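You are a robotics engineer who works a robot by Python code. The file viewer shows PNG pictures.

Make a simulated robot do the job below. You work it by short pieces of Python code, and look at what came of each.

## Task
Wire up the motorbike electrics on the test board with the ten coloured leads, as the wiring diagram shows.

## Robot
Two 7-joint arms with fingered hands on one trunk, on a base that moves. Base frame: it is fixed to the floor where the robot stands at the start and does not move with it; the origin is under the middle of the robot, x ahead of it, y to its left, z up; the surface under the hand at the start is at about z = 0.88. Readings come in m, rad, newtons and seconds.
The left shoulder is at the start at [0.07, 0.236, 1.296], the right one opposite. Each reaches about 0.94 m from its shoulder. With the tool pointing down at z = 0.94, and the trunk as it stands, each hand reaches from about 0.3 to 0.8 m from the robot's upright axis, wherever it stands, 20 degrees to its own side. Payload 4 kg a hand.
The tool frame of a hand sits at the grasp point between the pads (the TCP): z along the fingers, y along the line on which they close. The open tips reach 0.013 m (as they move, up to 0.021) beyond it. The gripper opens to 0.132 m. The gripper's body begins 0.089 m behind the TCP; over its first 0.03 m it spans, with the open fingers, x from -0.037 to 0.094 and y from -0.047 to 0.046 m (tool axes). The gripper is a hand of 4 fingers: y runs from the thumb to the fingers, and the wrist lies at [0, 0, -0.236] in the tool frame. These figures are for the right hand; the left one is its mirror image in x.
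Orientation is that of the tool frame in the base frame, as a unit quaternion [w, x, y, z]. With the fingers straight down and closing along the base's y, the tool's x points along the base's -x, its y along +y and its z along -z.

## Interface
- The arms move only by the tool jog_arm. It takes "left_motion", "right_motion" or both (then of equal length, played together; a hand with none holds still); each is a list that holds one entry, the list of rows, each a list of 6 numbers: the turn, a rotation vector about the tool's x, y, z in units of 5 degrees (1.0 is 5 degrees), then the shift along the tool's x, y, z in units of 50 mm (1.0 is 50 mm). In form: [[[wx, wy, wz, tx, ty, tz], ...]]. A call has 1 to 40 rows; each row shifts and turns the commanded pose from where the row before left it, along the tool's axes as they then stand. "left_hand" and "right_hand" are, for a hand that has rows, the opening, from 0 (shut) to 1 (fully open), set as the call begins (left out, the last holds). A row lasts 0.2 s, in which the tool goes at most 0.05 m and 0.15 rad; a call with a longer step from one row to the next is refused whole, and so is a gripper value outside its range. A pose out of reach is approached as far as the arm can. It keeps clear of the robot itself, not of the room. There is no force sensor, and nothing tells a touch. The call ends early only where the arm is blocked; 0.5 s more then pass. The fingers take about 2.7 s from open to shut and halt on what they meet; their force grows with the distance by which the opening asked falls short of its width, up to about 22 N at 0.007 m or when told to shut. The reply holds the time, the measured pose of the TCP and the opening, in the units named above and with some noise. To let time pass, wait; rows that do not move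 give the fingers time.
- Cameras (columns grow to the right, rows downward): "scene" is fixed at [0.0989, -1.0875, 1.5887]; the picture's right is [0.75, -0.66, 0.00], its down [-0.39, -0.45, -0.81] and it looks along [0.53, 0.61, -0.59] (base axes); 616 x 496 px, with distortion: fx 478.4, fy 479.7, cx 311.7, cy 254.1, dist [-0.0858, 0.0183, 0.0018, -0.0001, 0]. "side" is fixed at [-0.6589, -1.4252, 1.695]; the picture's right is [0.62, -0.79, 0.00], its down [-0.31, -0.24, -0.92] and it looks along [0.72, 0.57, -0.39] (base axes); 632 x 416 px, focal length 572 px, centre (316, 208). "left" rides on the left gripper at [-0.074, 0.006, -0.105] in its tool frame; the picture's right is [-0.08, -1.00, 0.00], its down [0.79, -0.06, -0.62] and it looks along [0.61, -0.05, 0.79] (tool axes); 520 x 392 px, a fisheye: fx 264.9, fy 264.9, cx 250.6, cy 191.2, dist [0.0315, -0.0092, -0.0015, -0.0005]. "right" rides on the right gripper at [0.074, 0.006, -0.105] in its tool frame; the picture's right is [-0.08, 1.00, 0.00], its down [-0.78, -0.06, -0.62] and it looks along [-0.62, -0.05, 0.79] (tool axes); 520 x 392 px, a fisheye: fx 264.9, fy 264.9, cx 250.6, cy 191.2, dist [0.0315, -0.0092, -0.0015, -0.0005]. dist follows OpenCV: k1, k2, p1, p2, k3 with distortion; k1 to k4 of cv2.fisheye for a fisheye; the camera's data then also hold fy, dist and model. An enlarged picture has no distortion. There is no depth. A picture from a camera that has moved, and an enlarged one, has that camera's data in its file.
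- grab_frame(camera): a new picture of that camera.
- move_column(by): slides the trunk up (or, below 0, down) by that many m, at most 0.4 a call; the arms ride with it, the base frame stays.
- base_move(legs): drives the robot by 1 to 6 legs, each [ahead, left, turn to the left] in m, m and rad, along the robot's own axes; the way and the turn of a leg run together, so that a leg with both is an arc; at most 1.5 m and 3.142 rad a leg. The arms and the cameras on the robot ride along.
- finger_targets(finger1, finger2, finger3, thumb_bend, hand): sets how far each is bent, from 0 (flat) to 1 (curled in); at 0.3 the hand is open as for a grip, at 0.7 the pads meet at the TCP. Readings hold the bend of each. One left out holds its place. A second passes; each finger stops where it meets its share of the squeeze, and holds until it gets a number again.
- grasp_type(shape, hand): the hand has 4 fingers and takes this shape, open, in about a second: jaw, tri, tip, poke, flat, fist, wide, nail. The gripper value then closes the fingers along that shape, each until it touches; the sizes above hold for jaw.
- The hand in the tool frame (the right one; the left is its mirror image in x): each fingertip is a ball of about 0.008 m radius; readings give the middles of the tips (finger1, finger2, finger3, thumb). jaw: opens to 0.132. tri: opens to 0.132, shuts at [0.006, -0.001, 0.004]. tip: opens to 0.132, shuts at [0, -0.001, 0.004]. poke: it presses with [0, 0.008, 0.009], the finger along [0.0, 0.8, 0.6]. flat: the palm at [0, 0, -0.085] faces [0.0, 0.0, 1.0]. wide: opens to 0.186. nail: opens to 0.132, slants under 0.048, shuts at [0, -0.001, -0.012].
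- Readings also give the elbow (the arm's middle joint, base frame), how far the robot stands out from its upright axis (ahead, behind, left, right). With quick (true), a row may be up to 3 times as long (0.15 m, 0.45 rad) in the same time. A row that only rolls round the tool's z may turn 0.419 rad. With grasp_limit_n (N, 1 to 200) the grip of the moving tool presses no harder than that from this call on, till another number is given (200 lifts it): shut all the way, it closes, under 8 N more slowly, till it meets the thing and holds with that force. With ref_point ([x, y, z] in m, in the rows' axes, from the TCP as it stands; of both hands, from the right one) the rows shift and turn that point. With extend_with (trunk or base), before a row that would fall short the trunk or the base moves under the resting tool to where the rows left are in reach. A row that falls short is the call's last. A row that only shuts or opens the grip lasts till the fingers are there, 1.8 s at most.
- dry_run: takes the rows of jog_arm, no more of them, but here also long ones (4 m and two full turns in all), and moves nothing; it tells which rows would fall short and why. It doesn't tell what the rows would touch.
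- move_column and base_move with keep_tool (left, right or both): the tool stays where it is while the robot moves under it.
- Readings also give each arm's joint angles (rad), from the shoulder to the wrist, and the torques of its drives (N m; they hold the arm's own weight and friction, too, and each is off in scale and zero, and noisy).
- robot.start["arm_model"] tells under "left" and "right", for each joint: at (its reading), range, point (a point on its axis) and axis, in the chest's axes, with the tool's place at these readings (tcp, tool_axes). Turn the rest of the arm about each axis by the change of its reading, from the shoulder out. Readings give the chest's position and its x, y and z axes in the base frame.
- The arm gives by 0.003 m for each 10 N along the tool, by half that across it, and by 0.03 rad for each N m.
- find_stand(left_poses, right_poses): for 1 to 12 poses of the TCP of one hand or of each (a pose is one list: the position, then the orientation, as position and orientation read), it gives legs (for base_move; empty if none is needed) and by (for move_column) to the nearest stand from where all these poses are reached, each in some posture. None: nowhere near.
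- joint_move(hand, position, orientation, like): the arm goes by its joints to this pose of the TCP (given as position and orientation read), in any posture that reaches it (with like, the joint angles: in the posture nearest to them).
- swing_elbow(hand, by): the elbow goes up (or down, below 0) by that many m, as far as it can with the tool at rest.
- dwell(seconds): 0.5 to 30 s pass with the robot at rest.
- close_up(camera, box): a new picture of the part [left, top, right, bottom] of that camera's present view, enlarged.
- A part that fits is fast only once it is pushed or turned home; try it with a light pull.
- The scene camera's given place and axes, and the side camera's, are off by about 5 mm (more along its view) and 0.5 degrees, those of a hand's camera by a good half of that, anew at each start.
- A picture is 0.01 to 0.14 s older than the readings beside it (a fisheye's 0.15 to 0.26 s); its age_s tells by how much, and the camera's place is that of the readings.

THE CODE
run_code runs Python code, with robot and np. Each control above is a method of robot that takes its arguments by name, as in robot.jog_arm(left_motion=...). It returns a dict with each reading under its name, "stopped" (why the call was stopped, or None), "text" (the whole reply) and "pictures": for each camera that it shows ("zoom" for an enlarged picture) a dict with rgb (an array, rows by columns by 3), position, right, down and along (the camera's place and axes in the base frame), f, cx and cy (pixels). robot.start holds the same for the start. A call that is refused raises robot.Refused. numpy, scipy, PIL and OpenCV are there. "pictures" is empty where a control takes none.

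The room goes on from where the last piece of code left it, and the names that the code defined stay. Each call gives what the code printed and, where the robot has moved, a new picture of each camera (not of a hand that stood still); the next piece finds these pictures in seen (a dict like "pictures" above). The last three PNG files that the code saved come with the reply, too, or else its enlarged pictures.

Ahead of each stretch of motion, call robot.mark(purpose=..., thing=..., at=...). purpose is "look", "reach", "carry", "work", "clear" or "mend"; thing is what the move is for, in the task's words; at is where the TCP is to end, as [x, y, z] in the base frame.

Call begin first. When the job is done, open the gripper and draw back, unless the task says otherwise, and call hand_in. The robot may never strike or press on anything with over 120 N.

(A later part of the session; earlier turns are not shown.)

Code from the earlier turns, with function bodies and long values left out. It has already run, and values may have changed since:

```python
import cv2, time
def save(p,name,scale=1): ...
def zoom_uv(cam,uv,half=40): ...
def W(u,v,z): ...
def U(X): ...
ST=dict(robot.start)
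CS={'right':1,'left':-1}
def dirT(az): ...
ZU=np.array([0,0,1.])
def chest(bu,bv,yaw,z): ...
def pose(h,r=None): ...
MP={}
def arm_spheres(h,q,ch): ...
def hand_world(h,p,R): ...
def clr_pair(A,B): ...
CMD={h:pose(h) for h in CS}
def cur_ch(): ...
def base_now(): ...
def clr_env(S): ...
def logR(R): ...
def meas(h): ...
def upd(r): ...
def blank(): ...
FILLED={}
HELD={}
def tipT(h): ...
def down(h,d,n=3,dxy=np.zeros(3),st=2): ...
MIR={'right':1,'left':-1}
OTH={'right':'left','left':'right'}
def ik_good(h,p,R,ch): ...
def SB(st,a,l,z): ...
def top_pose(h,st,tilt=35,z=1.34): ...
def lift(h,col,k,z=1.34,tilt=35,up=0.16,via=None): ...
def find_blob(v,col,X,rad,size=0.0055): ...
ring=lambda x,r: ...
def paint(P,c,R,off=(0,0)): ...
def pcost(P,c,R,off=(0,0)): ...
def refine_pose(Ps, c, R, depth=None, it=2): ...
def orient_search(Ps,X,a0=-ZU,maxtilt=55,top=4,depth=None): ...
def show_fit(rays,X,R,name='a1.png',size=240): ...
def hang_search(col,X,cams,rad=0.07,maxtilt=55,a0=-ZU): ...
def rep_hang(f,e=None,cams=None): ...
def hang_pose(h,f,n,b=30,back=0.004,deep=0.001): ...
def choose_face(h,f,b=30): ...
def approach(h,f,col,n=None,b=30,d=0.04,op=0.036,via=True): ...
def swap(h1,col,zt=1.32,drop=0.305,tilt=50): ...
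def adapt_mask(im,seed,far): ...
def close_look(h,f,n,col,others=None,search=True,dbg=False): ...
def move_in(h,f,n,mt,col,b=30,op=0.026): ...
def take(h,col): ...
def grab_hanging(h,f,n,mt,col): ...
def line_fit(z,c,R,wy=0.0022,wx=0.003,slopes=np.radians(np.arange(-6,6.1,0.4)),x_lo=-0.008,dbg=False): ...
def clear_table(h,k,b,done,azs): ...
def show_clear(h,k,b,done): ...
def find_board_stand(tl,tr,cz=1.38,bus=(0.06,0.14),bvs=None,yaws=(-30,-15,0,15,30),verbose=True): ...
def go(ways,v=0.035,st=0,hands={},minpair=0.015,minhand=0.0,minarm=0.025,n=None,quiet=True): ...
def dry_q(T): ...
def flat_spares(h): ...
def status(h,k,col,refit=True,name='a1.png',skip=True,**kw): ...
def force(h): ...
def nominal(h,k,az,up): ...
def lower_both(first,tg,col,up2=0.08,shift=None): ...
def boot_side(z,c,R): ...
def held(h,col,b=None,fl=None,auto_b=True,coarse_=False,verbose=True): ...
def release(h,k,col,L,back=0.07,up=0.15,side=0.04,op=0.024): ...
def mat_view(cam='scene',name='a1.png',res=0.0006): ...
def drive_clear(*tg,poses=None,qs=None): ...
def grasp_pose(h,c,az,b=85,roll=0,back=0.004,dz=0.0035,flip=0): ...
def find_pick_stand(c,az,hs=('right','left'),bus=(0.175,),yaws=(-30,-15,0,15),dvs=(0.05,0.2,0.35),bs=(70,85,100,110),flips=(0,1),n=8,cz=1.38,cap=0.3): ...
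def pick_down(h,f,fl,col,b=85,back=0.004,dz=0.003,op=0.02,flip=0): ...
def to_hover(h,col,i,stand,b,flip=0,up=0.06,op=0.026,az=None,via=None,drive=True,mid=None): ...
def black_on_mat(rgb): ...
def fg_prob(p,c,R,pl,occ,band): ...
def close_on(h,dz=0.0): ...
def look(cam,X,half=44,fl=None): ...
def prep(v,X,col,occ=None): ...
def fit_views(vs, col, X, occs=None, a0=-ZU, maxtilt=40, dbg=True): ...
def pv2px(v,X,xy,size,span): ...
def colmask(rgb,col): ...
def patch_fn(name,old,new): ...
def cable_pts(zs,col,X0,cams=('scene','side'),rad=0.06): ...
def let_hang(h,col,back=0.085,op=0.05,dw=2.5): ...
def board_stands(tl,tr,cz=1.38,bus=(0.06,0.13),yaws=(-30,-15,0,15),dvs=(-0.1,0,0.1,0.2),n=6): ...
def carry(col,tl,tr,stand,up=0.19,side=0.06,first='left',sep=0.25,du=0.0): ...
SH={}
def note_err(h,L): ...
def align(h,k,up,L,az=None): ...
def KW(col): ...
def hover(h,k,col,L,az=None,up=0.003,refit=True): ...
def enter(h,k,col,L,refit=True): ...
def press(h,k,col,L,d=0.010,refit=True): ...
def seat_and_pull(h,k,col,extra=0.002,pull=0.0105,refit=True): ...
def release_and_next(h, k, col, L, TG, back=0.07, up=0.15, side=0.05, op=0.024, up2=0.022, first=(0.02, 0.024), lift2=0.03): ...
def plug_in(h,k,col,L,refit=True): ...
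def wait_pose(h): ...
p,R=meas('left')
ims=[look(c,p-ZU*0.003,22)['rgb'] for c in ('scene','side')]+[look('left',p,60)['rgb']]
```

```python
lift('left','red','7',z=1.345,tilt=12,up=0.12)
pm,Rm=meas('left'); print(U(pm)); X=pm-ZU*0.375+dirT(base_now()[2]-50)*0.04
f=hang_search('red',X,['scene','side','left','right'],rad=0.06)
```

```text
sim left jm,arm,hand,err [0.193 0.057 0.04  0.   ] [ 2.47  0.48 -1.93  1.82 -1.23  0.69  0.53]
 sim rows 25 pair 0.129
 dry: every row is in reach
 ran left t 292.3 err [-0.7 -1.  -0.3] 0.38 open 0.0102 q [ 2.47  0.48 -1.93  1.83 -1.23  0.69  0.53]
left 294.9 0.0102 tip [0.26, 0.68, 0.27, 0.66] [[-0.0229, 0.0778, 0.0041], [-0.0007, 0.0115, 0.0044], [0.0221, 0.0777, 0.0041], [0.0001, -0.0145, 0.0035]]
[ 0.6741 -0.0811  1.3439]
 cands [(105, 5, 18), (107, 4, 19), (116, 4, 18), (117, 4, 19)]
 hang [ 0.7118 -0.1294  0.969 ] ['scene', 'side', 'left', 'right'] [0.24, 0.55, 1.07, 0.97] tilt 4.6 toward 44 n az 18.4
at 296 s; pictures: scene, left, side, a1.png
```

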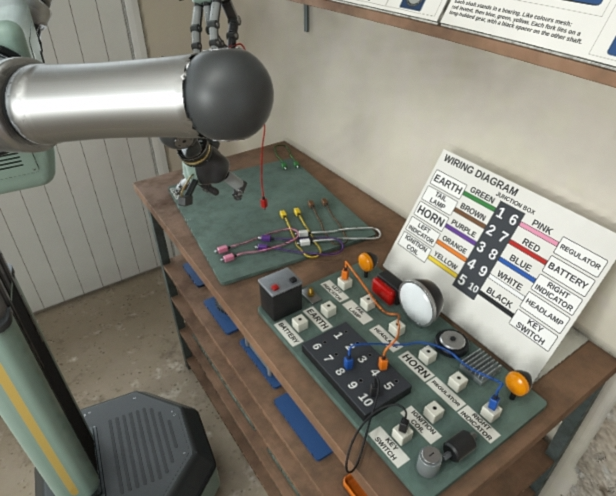

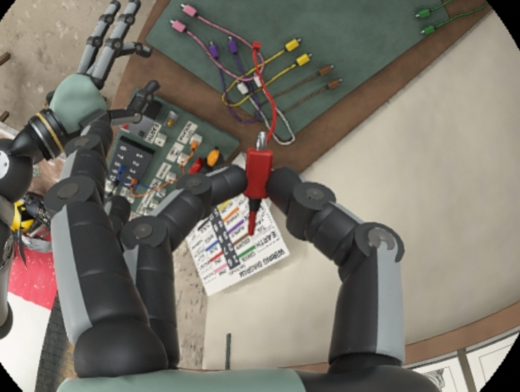

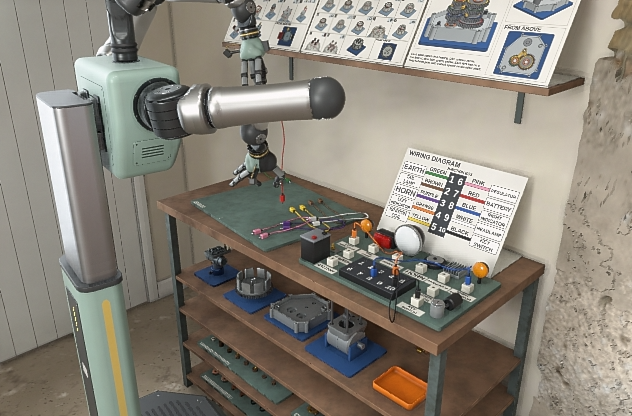

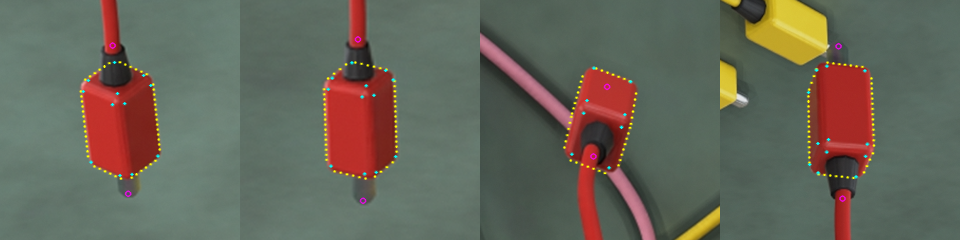

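```python
n=approach('right',f,'red')
if n is not None:
    f2,mt=close_look('right',f,n,'red'); ok=grab_hanging('right',f2,n,mt,'red'); print(ok)
```

```text
faces [(np.float64(0.384291679458832), 18, np.float64(0.52), np.float64(0.085), np.float64(0.081)), (np.float64(0.33708957731629835), 108, np.float64(0.55), np.float64(0.149), np.float64(0.074))]
 sim right jm,arm,hand,err [0.083 0.228 0.082 0.   ] [ 1.23  0.46 -1.64  1.98 -1.01 -0.83  0.78]
 sim rows 9 pair 0.095
 dry: every row is in reach
 ran right t 298.0 err [-2.1  0.   0.1] 0.44 open 0.0357 q [ 1.49  0.39 -1.96  2.   -0.84 -0.74  0.94]
  left partly hidden 0.47
 hang [ 0.7097 -0.1311  0.9711] ['right'] [179.5] tilt 1.9 toward 98 n az 20.5
 depth 177.5 sd 4.0
 dry: every row is in reach
 ran right t 299.6 err [-2.3 -1.8 -1. ] 0.16 open 0.0263 q [ 1.51  0.33 -1.91  1.85 -0.87 -0.57  0.88]
  left partly hidden 0.38
 hang [ 0.7075 -0.1294  0.97  ] ['right', 'scene', 'side'] [140.1 139.5 140. ] tilt 3.3 toward 58 n az 20.0
 depth 139.5 sd 1.5
 pinch in plug axes [-3.6  2.1 -1.8] by last look [-2.6 -0.2 -0.2]
 grip right t 300.9 open 0.0112 [0.05, 0.68, 0.06, 0.67] [0.0, 0.012, 0.003] [-0.0006, -0.0115, 0.0026]
 held right b 28.0 side -1.9 pinch [-2.9  1.3 -2.2] tip [13.1 -0.5 24.6] dd -0.6 q [5.3, 3.2, 2.4] 0.7 1.2
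True
at 301 s; pictures: scene, right, side, a1.png, a2.png
```

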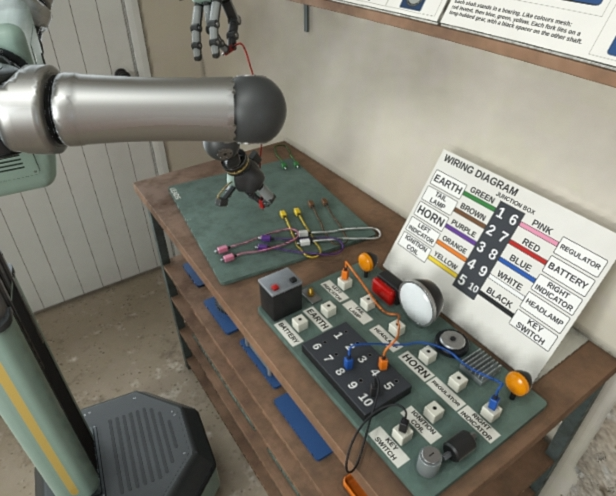

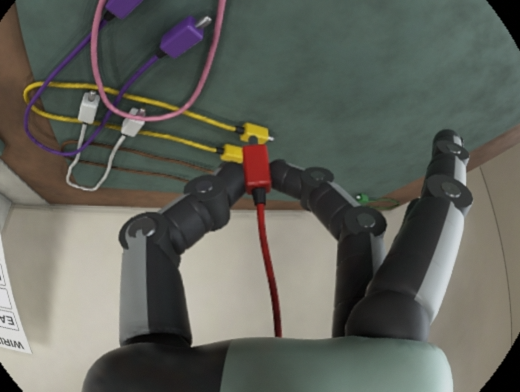

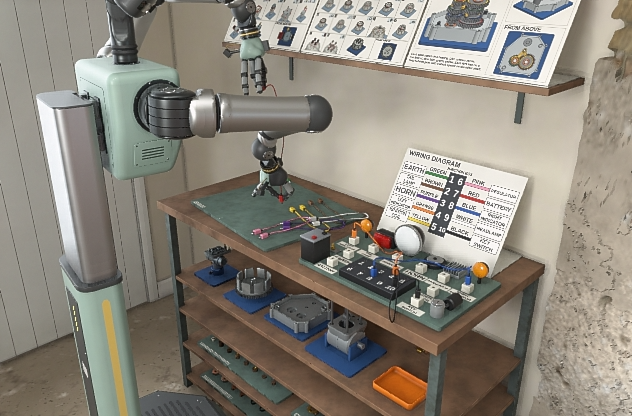

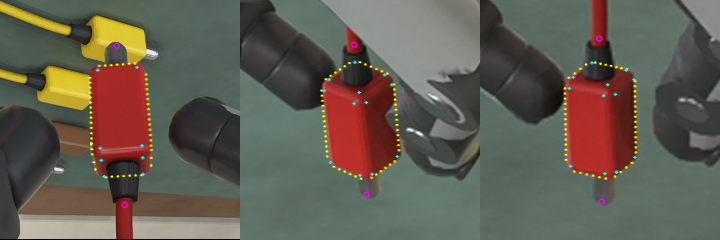

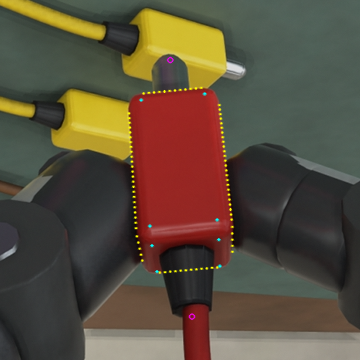

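```python
ok=swap('left','red',tilt=42)
if ok:
    X=let_hang('left','red')
    fA=hang_search('red',CMD['right'][0]+W(0.005,0.03,-0.345),['scene','side','left','right'],rad=0.06)
```

```text
sim right jm,arm,hand,err [0.257 0.191 0.087 0.   ] [ 2.41  0.45 -1.91  1.84 -1.2   0.63  0.59]
 sim left jm,arm,hand,err [0.247 0.159 0.115 0.   ] [ 1.17  0.64 -1.51  1.99 -0.73 -0.52  0.01]
 sim rows 17 pair 0.047
 span 0.36 0.371
 dry: every row is in reach
 ran right t 305.1 err [-1.2 -2.3 -1.3] 0.23 open 0.0111 q [ 2.4   0.46 -1.88  1.86 -1.22  0.62  0.6 ]
 ran left t 305.1 err [-1.  -1.4  0.5] 0.37 open 0.0099 q [ 1.64  0.54 -2.1   2.02 -0.38 -0.43  0.25]
 grip left t 307.1 open 0.0497 [0.03, 0.55, 0.02, 0.55] [0.0002, 0.0328, 0.0052] [-0.0003, -0.0344, 0.0039]
 cands [(191, 25, 77), (196, 26, 74), (427, 24, 74), (522, 24, 19)]
 hang [ 0.6701 -0.1852  0.9726] ['scene', 'side', 'left', 'right'] [0.19, 0.07, 0.54, 0.35] tilt 25.4 toward 163 n az 77.0
at 311 s; pictures: scene, right, left, side, a1.png
```

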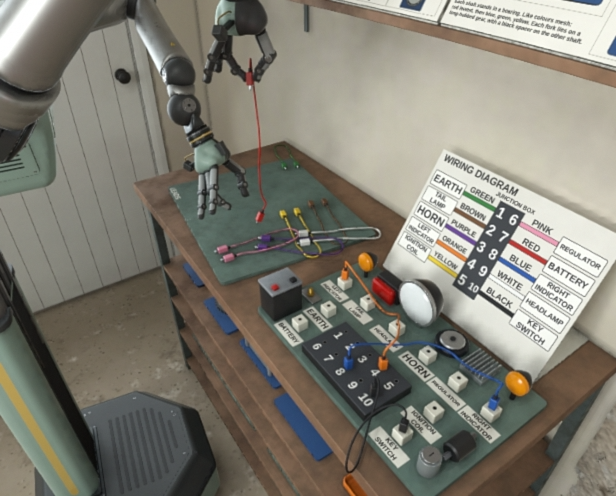

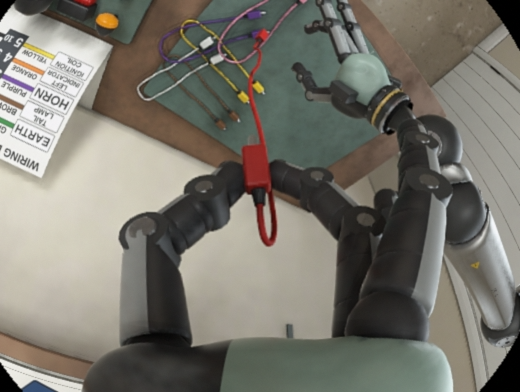

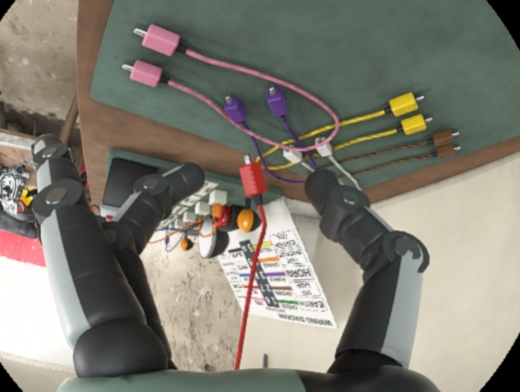

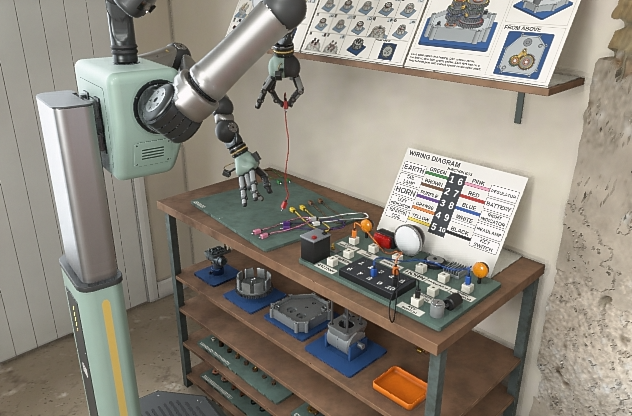

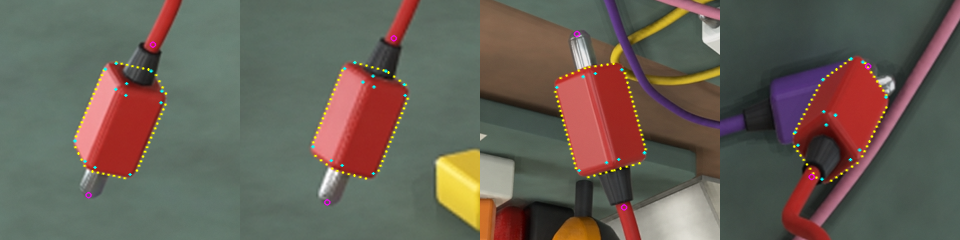

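```python
def cable_line(f,h):
    p0=f['c']-f['R'][:,0]*0.021; p1=p0-f['R'][:,0]*0.03; top=CMD[OTH[h]][0]; p2=np.r_[(p1[:2]*0.6+top[:2]*0.4),top[2]-0.02]
    return np.vstack([np.linspace(p0,p1,6),np.linspace(p1,p2,40)])
def choose_face(h,f,b=30):
    ch=cur_ch(); o=OTH[h]; So=np.vstack([arm_spheres(o,np.array(ST[o+'_joint angles']),ch),hand_world(o,*pose(o))]); out=[]; C=cable_line(f,h)[8:]; C=np.c_[C,np.full(len(C),0.002)]
    for n in (f['R'][:,1],-f['R'][:,1],f['R'][:,2],-f['R'][:,2]):
        p,R=hang_pose(h,f,n,b); az=np.degrees(np.arctan2(*U(-n)[1::-1]))
        if abs(az-base_now()[2]-35*MIR[h])>100: continue
        m,q=ik_good(h,p,R,ch)
        if q is None: continue
        m2,q2=ik_good(h,p+n*0.05,R,ch); S=np.vstack([arm_spheres(h,q,ch),hand_world(h,p,R)]); cp=clr_pair(S,So); ce=clr_env(hand_world(h,p,R)); cc=clr_pair(S,C)
        out.append((round(float(min(m,m2,0.4,cp*6,ce*20,0.1+cc*25)-0.05*np.linalg.norm(logR(R@CMD[h][1].T))),2),round(az),round(float(m),2),round(float(cp),3),round(float(ce),3),round(float(cc),3),n))
    out.sort(key=lambda t:-t[0]); print(' faces',[o[:6] for o in out]); return out[0][6]
n=choose_face('left',fA); blank()
```

```text
faces [(0.36, -104, 0.42, 0.124, 0.077, 0.015), (-0.47, -13, 0.27, -0.024, 0.084, -0.021)]
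at 311 s; pictures: none, as the robot has not moved
```

```python
n=approach('left',fA,'red',n=n)
if n is not None:
    f2,mt=close_look('left',fA,n,'red'); ok=grab_hanging('left',f2,n,mt,'red'); print(ok)
for k,h,ex in (('7','right',[]),('BATT','left',['7']),('BATT','left',[]),('7','right',['BATT'])): show_clear(h,k,30,list(FILLED)+ex)
```

```text
sim left jm,arm,hand,err [0.375 0.126 0.081 0.   ] [ 1.51  0.29 -1.92  1.17 -1.08  0.73 -0.57]
 sim rows 12 pair 0.119
 dry: every row is in reach
 ran left t 314.1 err [-1.6 -1.2  2.9] 0.21 open 0.0352 q [ 1.68  0.27 -2.26  1.31 -0.63  0.85 -0.27]
  side partly hidden 0.6
 hang [ 0.6708 -0.1861  0.9727] ['left', 'scene', 'right'] [169.8 171.3 171.3] tilt 25.4 toward 162 n az 74.9
 depth 171.1 sd 0.9
 dry: every row is in reach
 ran left t 315.6 err [-1.  -1.7  1.5] 0.07 open 0.0257 q [ 1.65  0.18 -2.23  1.26 -0.64  0.85 -0.24]
  side partly hidden 0.61
 hang [ 0.6703 -0.1864  0.972 ] ['left', 'scene', 'right'] [132.2 132.9 132.5] tilt 25.3 toward 162 n az 74.7
 depth 132.5 sd 1.0
 pinch in plug axes [-3.7  0.7 -0.4] by last look [-2.9  0.9 -0.9]
 grip left t 317.3 open 0.0102 [0.16, 0.68, 0.17, 0.68] [0.0, 0.0123, 0.0033] [-0.0005, -0.0113, 0.0024]
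 held left b 30.3 side -2.7 pinch [-3.9 -2.   0.7] tip [-12.   -0.2  26.4] dd 1.0 q [4.6, 5.4, 2.6] 0.6 1.4
True
right 7
  az    -50  -40  -30  -20  -10    0   10   20   30   40   50   60   70   80   90
  stat   18   14   19    9    8   12   19   19   19   19   19   19   19   19   19
  plug   10    7    4    1   -3   -5   -7   -7   -7   -2    3    8   12   17   20
  cabl   17   14   11    7    3   -2   -7  -13   -7   -1    5   11   17   17    7
  view   18   18   18   18   18   18   18   18   18   18   16   11    6    2   -2
left BATT
  az    -90  -80  -70  -60  -50  -40  -30  -20  -10    0   10   20   30   40   50
  stat   -3   -3   -7  -14  -18  -19  -20  -20  -19  -18  -18  -14   -6    3    8
  plug   92   95   93   85   68   52   35   19    5    5    1   -6    6   18   28
  cabl   93   96   99   90   73   55   38   21    6    5    7    1   11   19   24
  view  -19  -19  -18  -10   -4    3   12   21   23   23   22   22   21   20   21
left BATT
  az    -90  -80  -70  -60  -50  -40  -30  -20  -10    0   10   20   30   40   50
  stat   -3   -3   -7  -14  -18  -19  -20  -20  -19  -18  -18  -14   -6    3    8
  plug   92   95   99   99   90   73   57   44   37   37   32   30   37   49   59
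  cabl   93   96   99   99   95   78   61   48   40   40   38   36   44   54   60
  view  -19  -19  -18  -10   -4    3   12   21   23   23   22   22   21   20   21
right 7
  az    -50  -40  -30  -20  -10    0   10   20   30   40   50   60   70   80   90
  stat   18   14   19    9    8   12   19   19   19   19   19   19   19   19   19
  plug   10    7    4    1   -4   -5   -7   -7   -7   -2    3    8   12   17   20
  cabl   17   14   11    7    2   -2   -7  -13   -7   -1    5   11   17   17    7
  view   18   18   18   18   18   18   18   18   18   18   16   11    6    2   -2
at 317 s; pictures: scene, left, side, a1.png, a2.png
```

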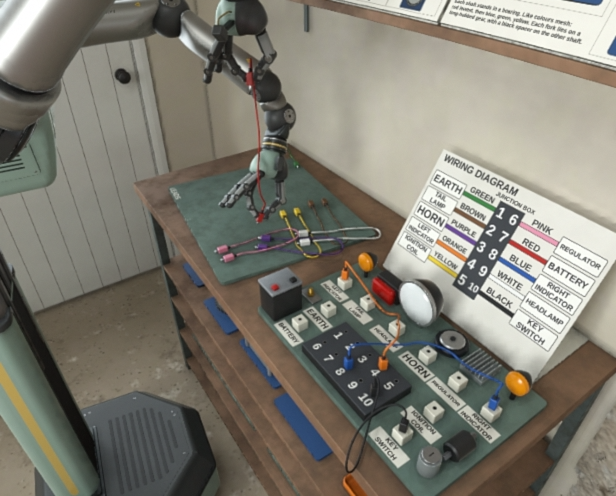

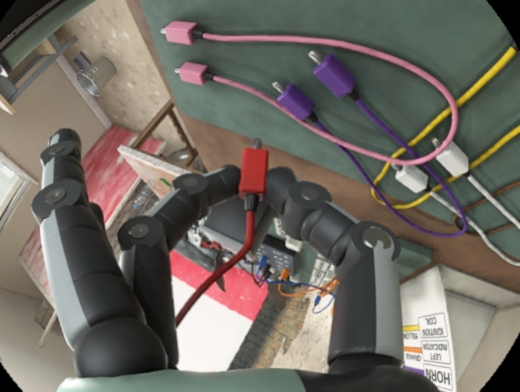

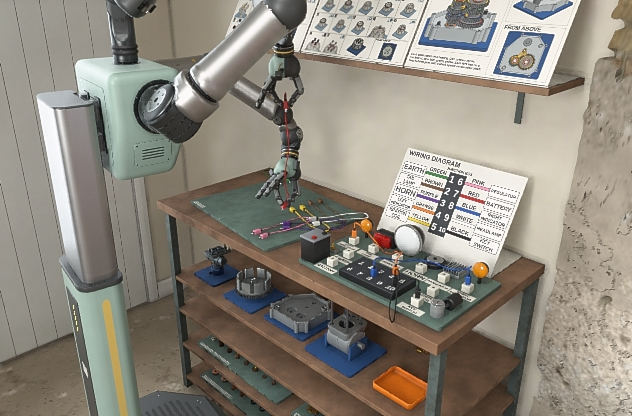

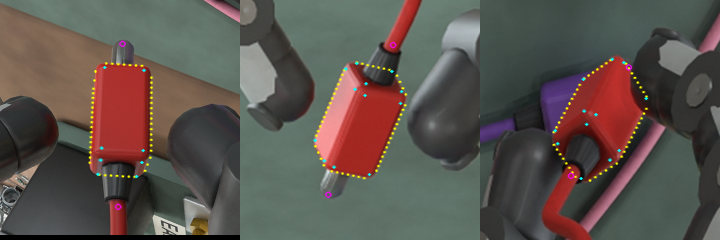

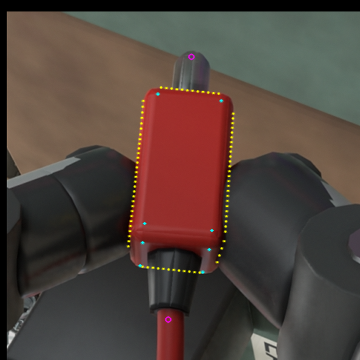

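```python
t=clear_table('left','BATT',30.3,list(FILLED)+['7'],np.arange(40,101,10)); print(np.round(t*[1,1000,1000,1000,1000]).T)
TL=('BATT',55); TR=('7',65); stand=board_stands(TL,TR,bus=(0.08,0.16),yaws=(0,15,30,45),dvs=(-0.2,-0.1,0,0.1,0.2)); blank()
```

```text
[[ 40.  50.  60.  70.  80.  90. 100.]
 [  3.   8.   8.  13.  21.  23.  19.]
 [ 18.  28.  37.  42.  32.  28.  32.]
 [ 19.  24.  27.  27.  10.   2.  11.]
 [ 20.  20.  21.  22.  23.  23.  22.]]
(0.13, 0.28, [1.2, 1.47], (0.16, -1.04, 45))
(0.119, 0.24, [1.35, 1.83], (0.16, -0.94, 45))
(0.117, 0.2, [1.76, 1.95], (0.16, -0.83, 30))
(0.11, 0.21, [1.25, 1.29], (0.08, -0.97, 30))
(0.108, 0.16, [1.69, 1.62], (0.08, -0.79, 15))
(0.106, 0.19, [1.34, 1.65], (0.08, -0.87, 30))
at 317 s; pictures: none, as the robot has not moved
```

```python
t=clear_table('left','7',30.3,list(FILLED),np.arange(-110,51,10)); print(np.round(t*[1,1000,1000,1000,1000]).T)
t=clear_table('right','BATT',28,list(FILLED)+['7'],np.arange(30,131,10)); print(np.round(t*[1,1000,1000,1000,1000]).T)
stand=board_stands(('7',-75),('BATT',75),bus=(0.08,0.16),yaws=(-15,0,15),dvs=(-0.1,0,0.1,0.2)); blank()
```

```text
[[-110. -100.  -90.  -80.  -70.  -60.  -50.  -40.  -30.  -20.  -10.    0.   10.   20.   30.   40.   50.]
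 [  15.    8.    7.   10.   16.   19.   19.   19.   19.   19.    9.    8.    8.    8.    8.    8.    8.]
 [  18.   21.   23.   20.   17.   14.   11.    8.    5.    1.   -2.   -4.   -7.   -8.   -7.   -2.   -4.]
 [  24.   27.   29.   26.   23.   20.   17.   14.   12.    8.   -2.   -2.   -7.  -13.   -8.   -1.    0.]
 [  18.   18.   18.   18.   18.   18.   18.   18.   18.   18.   18.   18.   18.   18.   18.   18.   13.]]
[[ 30.  40.  50.  60.  70.  80.  90. 100. 110. 120. 130.]
 [-12.  -1.   7.  13.  21.  23.  24.  23.  22.  17.  12.]
 [ 50.  52.  56.  60.  53.  40.  33.  33.  40.  43.  34.]
 [ 48.  49.  43.  37.  34.  20.   6.   6.  19.  32.  28.]
 [ 22.  21.  21.  21.  22.  23.  23.  23.  23.  22.  21.]]
(0.346, 0.45, [1.44, 1.76], (0.08, -0.44, 0))
(0.336, 0.48, [1.64, 1.65], (0.08, -0.54, 0))
(0.336, 0.39, [1.9, 1.91], (0.16, -0.54, 0))
(0.329, 0.44, [1.55, 1.84], (0.16, -0.31, -15))
(0.326, 0.48, [1.75, 1.44], (0.08, -0.64, 0))
(0.323, 0.44, [1.24, 1.52], (0.08, -0.28, -15))
at 317 s; pictures: none, as the robot has not moved
```

```python
TL=('7',-70); TR=('BATT',70); TG={'left':TL,'right':TR}
ok=carry('red',TL,TR,(0.09,-0.46,0),first='left'); print(ok,U(SH['v']))
if ok:
    for h in CS: z,f=held(h,'red')
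    r=lower_both('left',TG,'red',up2=0.16,shift=W(-0.09,-0.35,0))
    if r is not None: L=status('left','7','red',skip=False)
```

```text
sim right jm,arm,hand,err [0.143 0.192 0.16  0.   ] [ 1.8   1.39 -1.74  1.78 -1.27  0.4  -0.75]
 sim left jm,arm,hand,err [0.458 0.118 0.078 0.   ] [ 1.69  0.26 -1.65  1.8  -0.99 -0.07  0.32]
 sim rows 15 pair 0.122
 span 0.338
 ran right t 321.4 err [-0.3 -2.6 -2.2] 0.11 open 0.0104 q [ 2.19  1.37 -2.19  1.8  -1.17  0.45 -0.72]
 ran left t 321.4 err [-1.2 -0.9  0.7] 0.32 open 0.0102 q [ 1.93  0.22 -1.93  1.85 -0.72  0.04  0.45]
 drive clearance 0.138 max base u 0.17
base [ 0.09  -0.462  0.102] None t 325.0
True [-0.   -0.36  0.  ]
 held right b 27.7 side -2.1 pinch [-2.4 -1.  -1. ] tip [11.8 -2.9 24.7] dd 0.8 q [3.0, 2.0, 3.4] 0.7 0.6
 held left b 33.0 side -2.7 pinch [-3.5 -2.   0.2] tip [-13.2  -0.1  25.2] dd -0.8 q [2.5, 2.6, 2.2] 0.7 0.8
 sim left jm,arm,hand,err [0.6   0.14  0.032 0.   ] [ 1.22  0.29 -1.59  1.65 -0.87 -0.36 -0.08]
 sim right jm,arm,hand,err [0.2   0.27  0.171 0.   ] [ 1.36  1.64 -1.33  2.1  -1.22  0.35 -0.68]
 sim rows 10 pair 0.138
 ran left t 330.8 err [ 1.7 -0.5 -0.6] 0.24 open 0.1037 q [ 1.6   0.18 -2.11  1.7  -0.48 -0.19  0.22]
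 ran right t 330.8 err [-1.3  0.8  0.6] 0.15 open 0.1014 q [ 2.2   1.66 -2.13  2.12 -1.29  0.31 -0.69]
 held left b 32.3 side -2.3 pinch [-3.3 -1.7 -0.3] tip [-13.3  -0.2  25. ] dd -0.5 q [3.2, 4.3, 1.9] 0.7 0.8
  7: up0 20.5 fwd 1.3 lat 1.1 up 19.7 tilt f0.6 l2.5 holes 9 F 0.0
at 331 s; pictures: scene, right, left, side, a1.png
```

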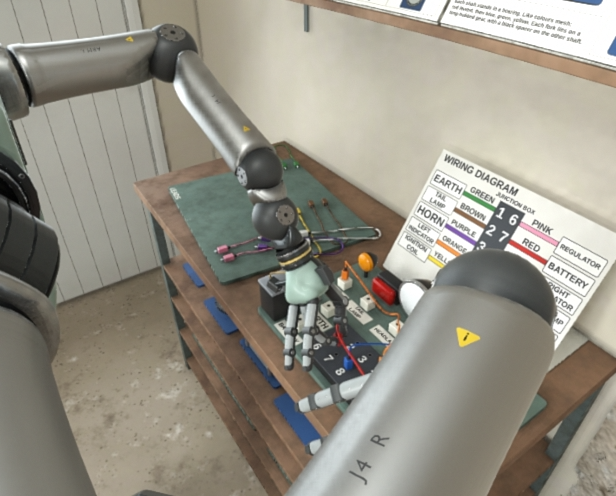

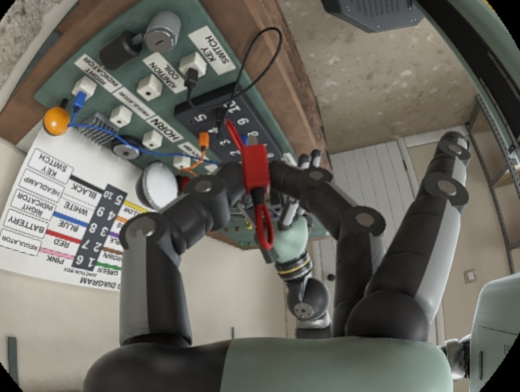

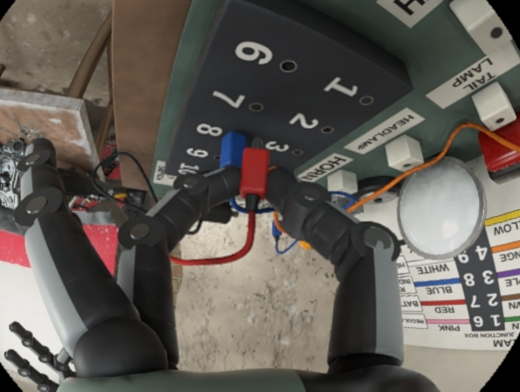

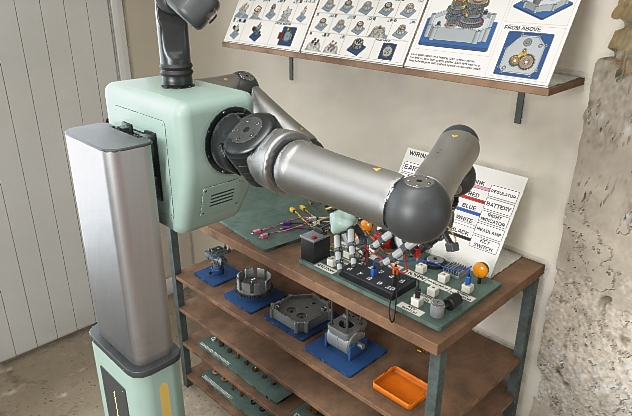

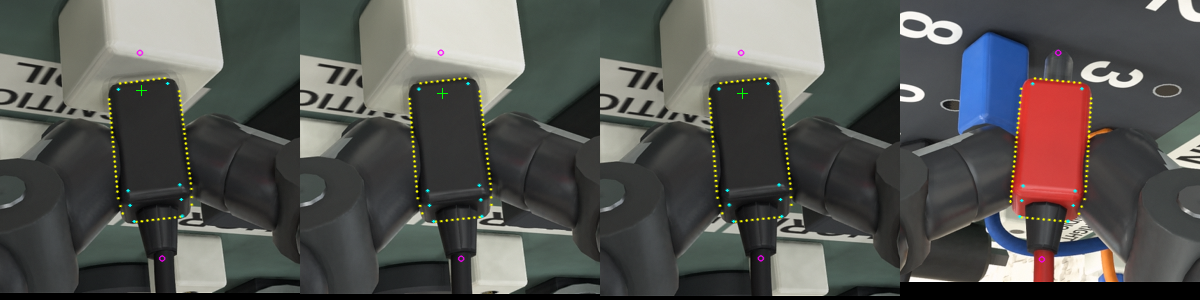

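```python
def plug_in(h,k,col,L,refit=True):
    L=enter(h,k,col,L,refit=refit)
    if not(L['up0']<-1.5 and abs(L['lat'])<1.3): print('  NOT ENTERED?'); return L,False
    d=0.0105+max(0,L['up0']+3.0)/1000; L=press(h,k,col,L,d=d,refit=refit); ex=0.002
    if not(L['up0']<-7.7): print('  NOT HOME?'); return L,False
    if L['up0']>-8.7 or force(h)<9: ex=0.0038
    L=seat_and_pull(h,k,col,extra=ex,pull=0.0088+ex,refit=refit); return L,L['up0']<-8.4
def insert(h,k,col,L,az=None):
    L=hover(h,k,col,L,az)
    if L is None: return None,False
    if max(abs(L['fwd']),abs(L['lat']))>2.4 or L['tilt']>2.2 or not 0.8<L['up']<6: print('  CHECK'); return L,False
    return plug_in(h,k,col,L)
L,ok=insert('left','7','red',L); print(ok)
```

```text
held left b 31.6 side -2.4 pinch [-3.4 -1.8 -0.3] tip [-13.1  -0.3  25.2] dd 0.1 q [3.2, 4.3, 1.8] 0.7 0.9
  7: up0 4.8 fwd -0.1 lat -0.6 up 4.9 tilt f0.8 l0.3 holes 6 F 0.0
  errs [[1.0, -0.1, -2.3], [0.1, 0.2, -0.4]]
 held left b 31.1 side -2.3 pinch [-3.3 -1.6 -0.1] tip [-12.7  -0.3  25.2] dd 0.1 q [4.1, 5.1, 1.8] 0.6 1.0
  7: up0 -2.5 fwd -0.0 lat -0.3 up -2.4 tilt f0.6 l-0.4 holes 5 F 2.2
 held left b 31.6 side -3.5 pinch [-2.6 -1.9 -0.3] tip [-12.6  -0.5  24.6] dd -0.4 q [4.2, 4.6, 1.5] 0.6 0.9
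  7: up0 -9.2 fwd 0.5 lat 0.2 up -9.5 tilt f0.3 l0.8 holes 5 F 10.8
  pressed 12.4
 held left b 31.4 side -4.1 pinch [-3.8 -1.7 -0. ] tip [-13.   -1.1  25.7] dd 0.7 q [4.3, 4.9, 1.5] 0.6 0.8
  7: up0 -9.4 fwd 0.3 lat 0.3 up -9.5 tilt f-0.0 l1.4 holes 5 F -5.3
True
at 336 s; pictures: scene, left, side, a1.png
```

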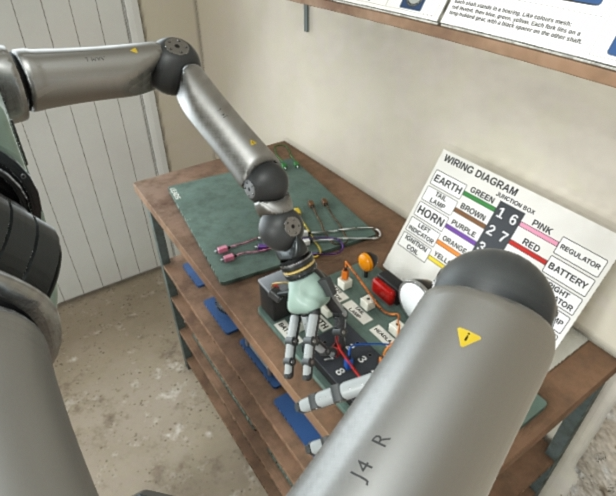

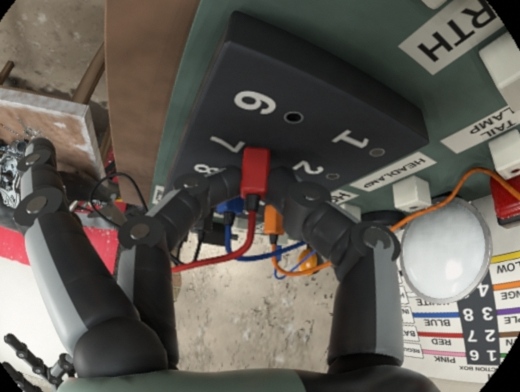

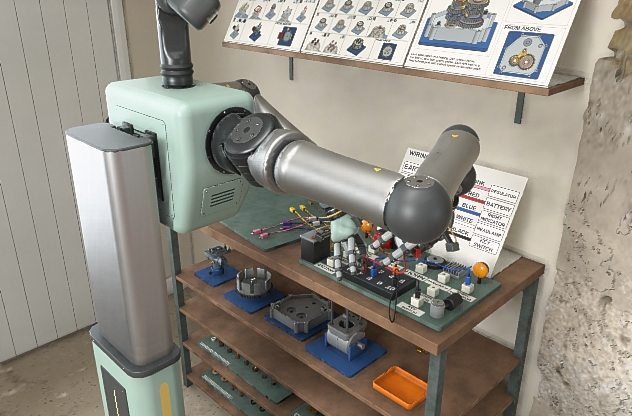

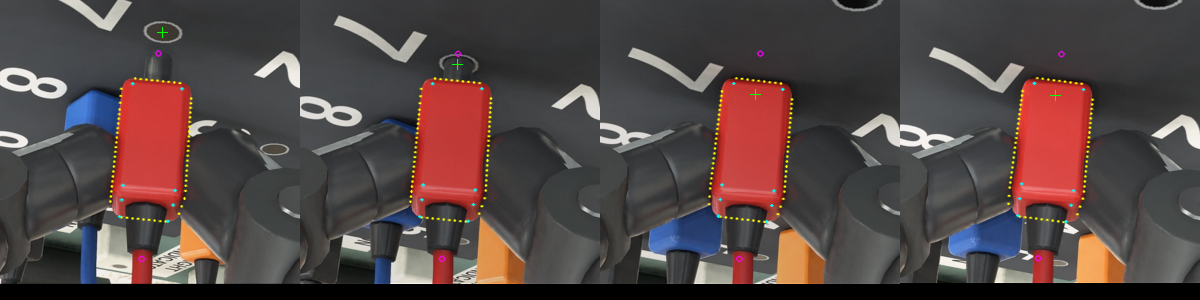

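```python
patch_fn('release_and_next',"lift2=0.03):","lift2=0.03,via=()):"); patch_fn('release_and_next',"go({o:w+[tg]}","go({o:[(x,tg[1]) for x in via]+w+[tg]}")
L2=release_and_next('left','7','red',L,TG,back=0.10,up=0.18,side=0.14,via=[W(0.485,-0.62,1.09)],lift2=0.05)
```

```text
grip left t 337.2 open 0.0252 [0.0, 0.63, 0.01, 0.62] [-0.0003, 0.0198, 0.0053] [0.0, -0.0207, 0.003]
 sim right jm,arm,hand,err [0.103 0.192 0.02  0.   ] [ 1.2   0.65 -1.55  1.86 -0.95 -0.28 -0.19]
 sim rows 22 pair 0.111
 ran right t 345.9 err [-0.4  0.7 -0.2] 0.2 open 0.1014 q [ 1.63  0.57 -2.09  1.93 -0.61 -0.16  0.03]
 held right b 27.1 side -3.2 pinch [-1.6  0.9 -3.8] tip [13.7 -1.4 22.9] dd -2.8 q [2.8, 3.9, 2.8] 0.6 1.0
  BATT: up0 20.4 fwd -1.5 lat 1.1 up 21.5 tilt f0.7 l-3.3 holes 6 F 0.0
at 346 s; pictures: scene, right, left, side, a1.png
```

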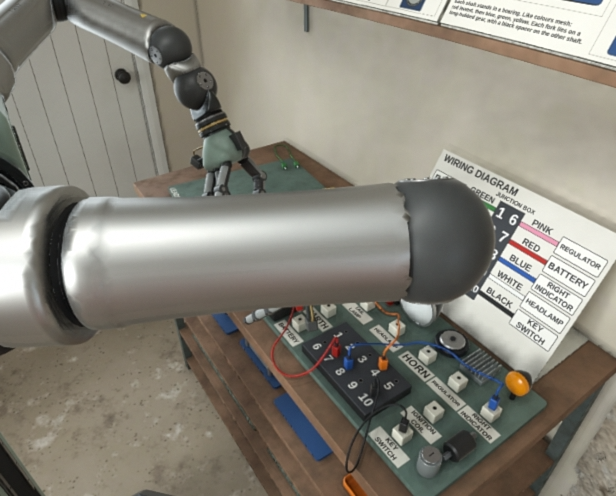

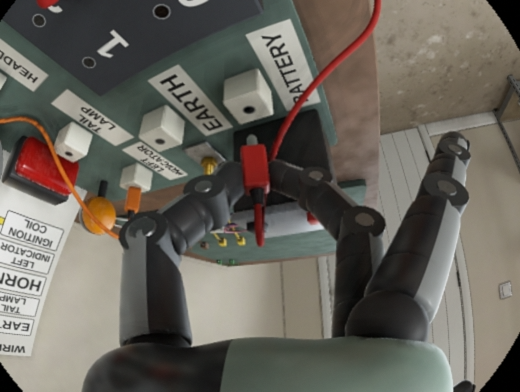

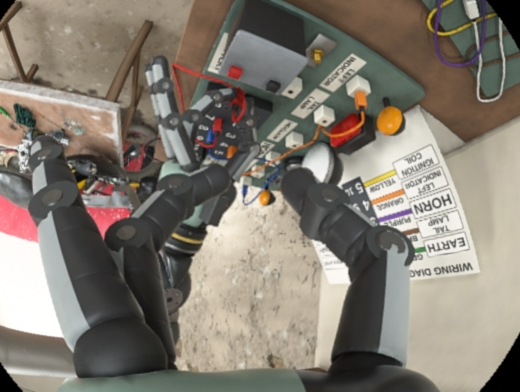

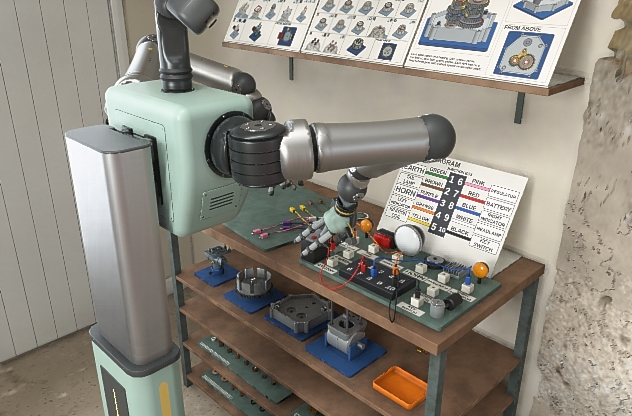

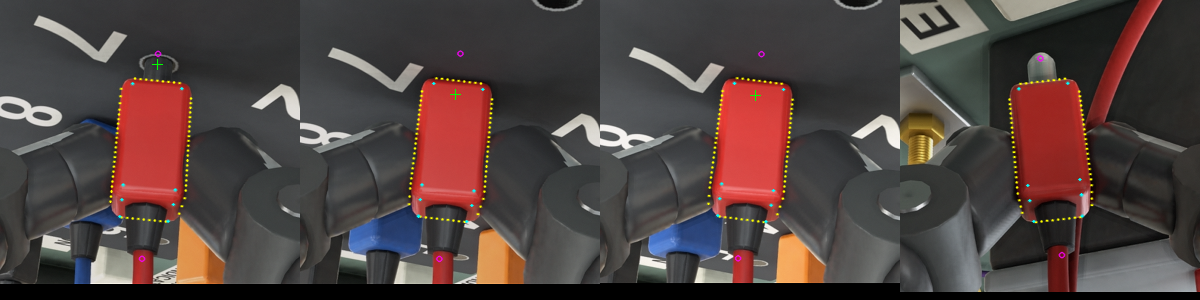

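```python
held0=held
def held(h,col,smooth=True,**kw):
    z,f=held0(h,col,**kw); H=HELD[h]; d=np.array([-0.42*CS[h],0,0.9075]); s=tipT(h)@d; H.setdefault('ds',[]).append(s)
    if smooth and len(H['ds'])>1:
        m=0.5*np.median(H['ds'][-6:])+0.5*np.mean(H['ds'][-6:]); H['c']=H['c']+d*np.clip(m-s,-0.006,0.006)
    return z,f
HELD['right']['ds']=[0.0168,0.0174,0.0150]; HELD['right']['c']=HELD['right']['c']+np.array([-0.42,0,0.9075])*0.0014
L=hover('right','BATT','red',L2)
save(zoom_uv('right',(260,150),80),'a2.png')
```

```text
held right b 27.1 side -2.7 pinch [-1.2  0.8 -4.2] tip [13.8 -1.2 22.4] dd -1.9 q [3.5, 3.6, 3.8] 0.6 0.7
  BATT: up0 2.6 fwd -0.4 lat -0.3 up 3.0 tilt f-0.0 l0.6 holes 5 F 0.0
  errs [[-0.6, 1.8, -0.6], [-0.0, 1.5, -1.1]]
at 347 s; pictures: scene, right, side, a1.png, a2.png
```

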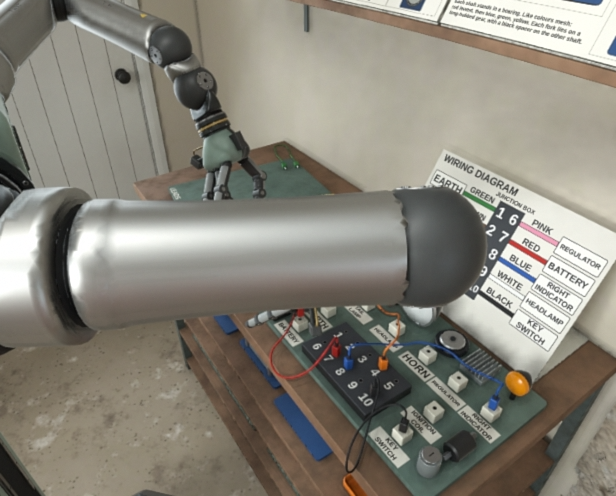

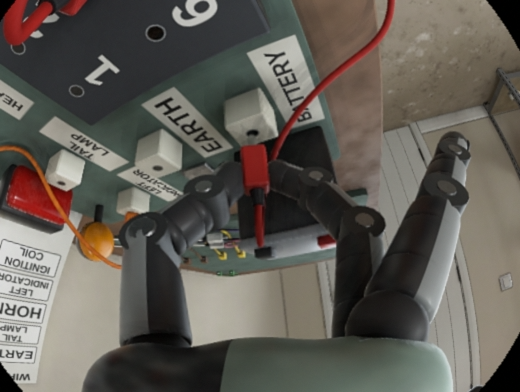

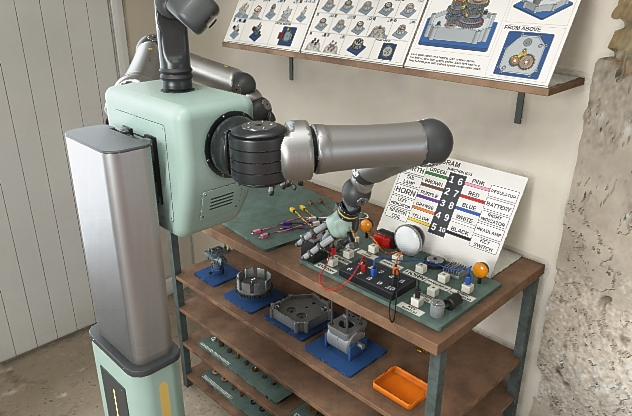

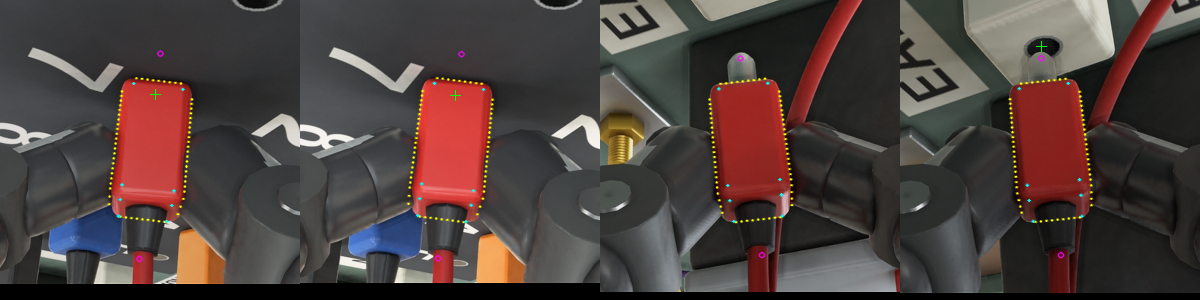

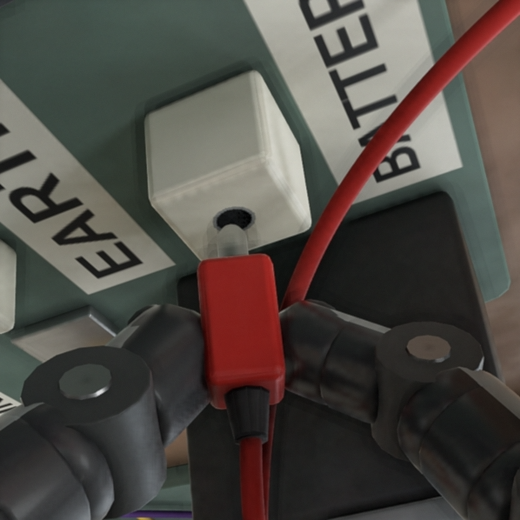

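```python
L,ok=plug_in('right','BATT','red',L); print(ok)
```

```text
held right b 27.5 side -2.2 pinch [-1.1  0.8 -4.1] tip [13.9 -1.  22.2] dd -1.4 q [3.1, 2.9, 2.5] 0.6 1.0
  BATT: up0 -2.2 fwd 0.9 lat 0.3 up -2.9 tilt f-0.1 l0.4 holes 4 F 5.5
 held right b 28.6 side -1.5 pinch [-1.3  0.8 -2.6] tip [12.9 -0.8 22.9] dd 0.5 q [2.3, 2.5, 2.7] 0.6 1.1
  BATT: up0 -8.6 fwd 1.2 lat 0.4 up -9.5 tilt f-0.8 l1.2 holes 4 F 13.2
  pressed 18.8
 held right b 28.4 side -2.5 pinch [-2.7  0.5 -1.8] tip [12.8 -1.5 24.5] dd 1.3 q [3.2, 2.7, 3.5] 0.7 1.0
  BATT: up0 -9.3 fwd -0.2 lat 0.1 up -9.2 tilt f-1.2 l0.3 holes 4 F -1.0
True
at 351 s; pictures: scene, right, side, a1.png
```

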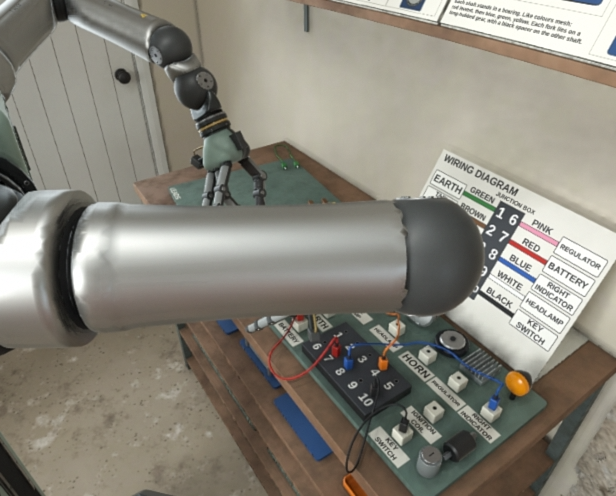

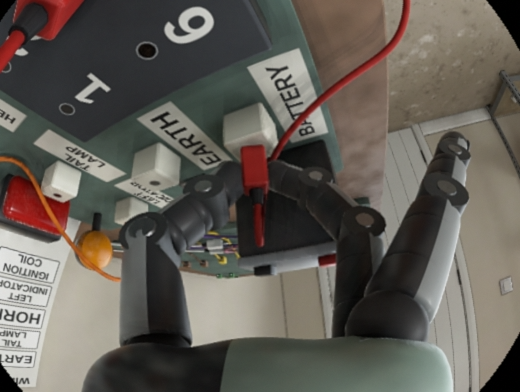

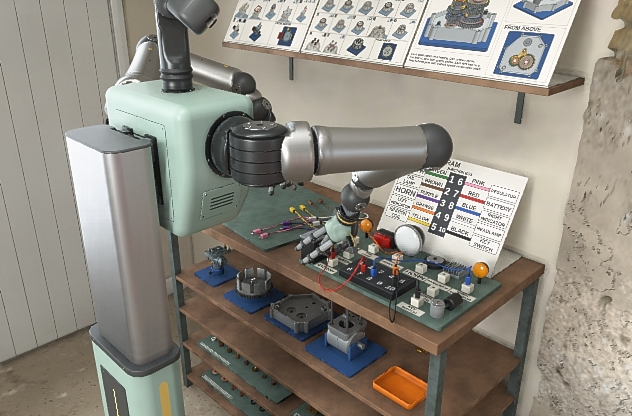

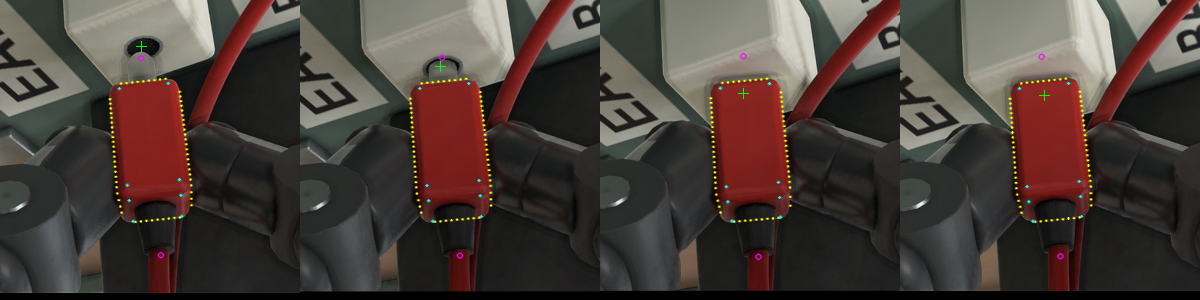

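```python
r=release('right','BATT','red',L,back=0.08,up=0.17,side=0.02)
for stand in ((0.10,-0.2,0),(0.12,-0.2,-8),(0.08,-0.15,-8)):
    ch=chest(*stand,1.38)
    for h in CS:
        for i in (0,1):
            for b in (80,90): print(stand,h,i,b,[(round(float(m),2),None if q is None else np.round(q,1)) for m,q in [ik_good(h,*grasp_pose(h,MP['pink'][i][0],176,b=b),ch)]])
im=mat_view('side','a2.png',0.0008)
```

```text
grip right t 352.7 open 0.0255 [0.03, 0.63, 0.01, 0.62] [-0.0006, 0.0197, 0.005] [0.0003, -0.0228, 0.003]
(0.1, -0.2, 0) right 0 80 [(0.28, array([ 1.5, -0.1, -2. ,  1.2, -1.2,  0.2,  1.3]))]
(0.1, -0.2, 0) right 0 90 [(0.26, array([ 1.4,  0. , -1.9,  1.4, -1.2, -0.1,  1.4]))]
(0.1, -0.2, 0) right 1 80 [(0.26, array([ 1.5,  0.1, -2. ,  1.3, -1.2,  0.2,  1.3]))]
(0.1, -0.2, 0) right 1 90 [(0.27, array([ 1.4,  0.1, -1.9,  1.5, -1.2, -0.1,  1.4]))]
(0.1, -0.2, 0) left 0 80 [(0.26, array([ 1.5,  0.2, -2. ,  1.4, -1.2,  0.1,  1.2]))]
(0.1, -0.2, 0) left 0 90 [(0.28, array([ 1.4,  0.2, -1.9,  1.6, -1.2, -0.1,  1.3]))]
(0.1, -0.2, 0) left 1 80 [(0.26, array([ 1.5,  0.1, -2. ,  1.3, -1.2,  0.2,  1.2]))]
(0.1, -0.2, 0) left 1 90 [(0.28, array([ 1.4,  0.1, -1.9,  1.5, -1.2, -0.1,  1.3]))]
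(0.12, -0.2, -8) right 0 80 [(0.18, array([ 1.4, -0.2, -1.9,  1. , -1.3,  0.2,  1.2]))]
(0.12, -0.2, -8) right 0 90 [(0.24, array([ 1.4, -0.2, -1.9,  1.3, -1.2, -0.1,  1.4]))]
(0.12, -0.2, -8) right 1 80 [(0.28, array([ 1.5, -0.1, -2. ,  1.2, -1.2,  0.2,  1.3]))]
(0.12, -0.2, -8) right 1 90 [(0.26, array([ 1.4, -0. , -1.9,  1.4, -1.2, -0.1,  1.4]))]
(0.12, -0.2, -8) left 0 80 [(0.27, array([ 1.5,  0.4, -2. ,  1.6, -1.2,  0.1,  1.3]))]
(0.12, -0.2, -8) left 0 90 [(0.28, array([ 1.4,  0.4, -1.9,  1.8, -1.2, -0.2,  1.4]))]
(0.12, -0.2, -8) left 1 80 [(0.28, array([ 1.5,  0.3, -2. ,  1.6, -1.2,  0.1,  1.3]))]
(0.12, -0.2, -8) left 1 90 [(0.28, array([ 1.4,  0.3, -1.9,  1.7, -1.2, -0.2,  1.4]))]
(0.08, -0.15, -8) right 0 80 [(0.23, array([ 1.4, -0.2, -2. ,  1. , -1.2,  0.3,  1.1]))]
(0.08, -0.15, -8) right 0 90 [(0.25, array([ 1.4, -0.1, -1.9,  1.2, -1.2, -0. ,  1.2]))]
(0.08, -0.15, -8) right 1 80 [(0.27, array([ 1.5, -0.1, -2. ,  1.1, -1.2,  0.3,  1.1]))]
(0.08, -0.15, -8) right 1 90 [(0.27, array([ 1.4,  0. , -1.9,  1.3, -1.2, -0.1,  1.2]))]
(0.08, -0.15, -8) left 0 80 [(0.26, array([ 1.5,  0.2, -2. ,  1.3, -1.2,  0.2,  1.2]))]
(0.08, -0.15, -8) left 0 90 [(0.28, array([ 1.4,  0.3, -1.9,  1.5, -1.2, -0.1,  1.3]))]
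(0.08, -0.15, -8) left 1 80 [(0.26, array([ 1.5,  0.1, -2. ,  1.3, -1.2,  0.2,  1.2]))]
(0.08, -0.15, -8) left 1 90 [(0.27, array([ 1.4,  0.2, -1.9,  1.5, -1.2, -0.1,  1.4]))]
at 355 s; pictures: scene, right, side, a2.png
```

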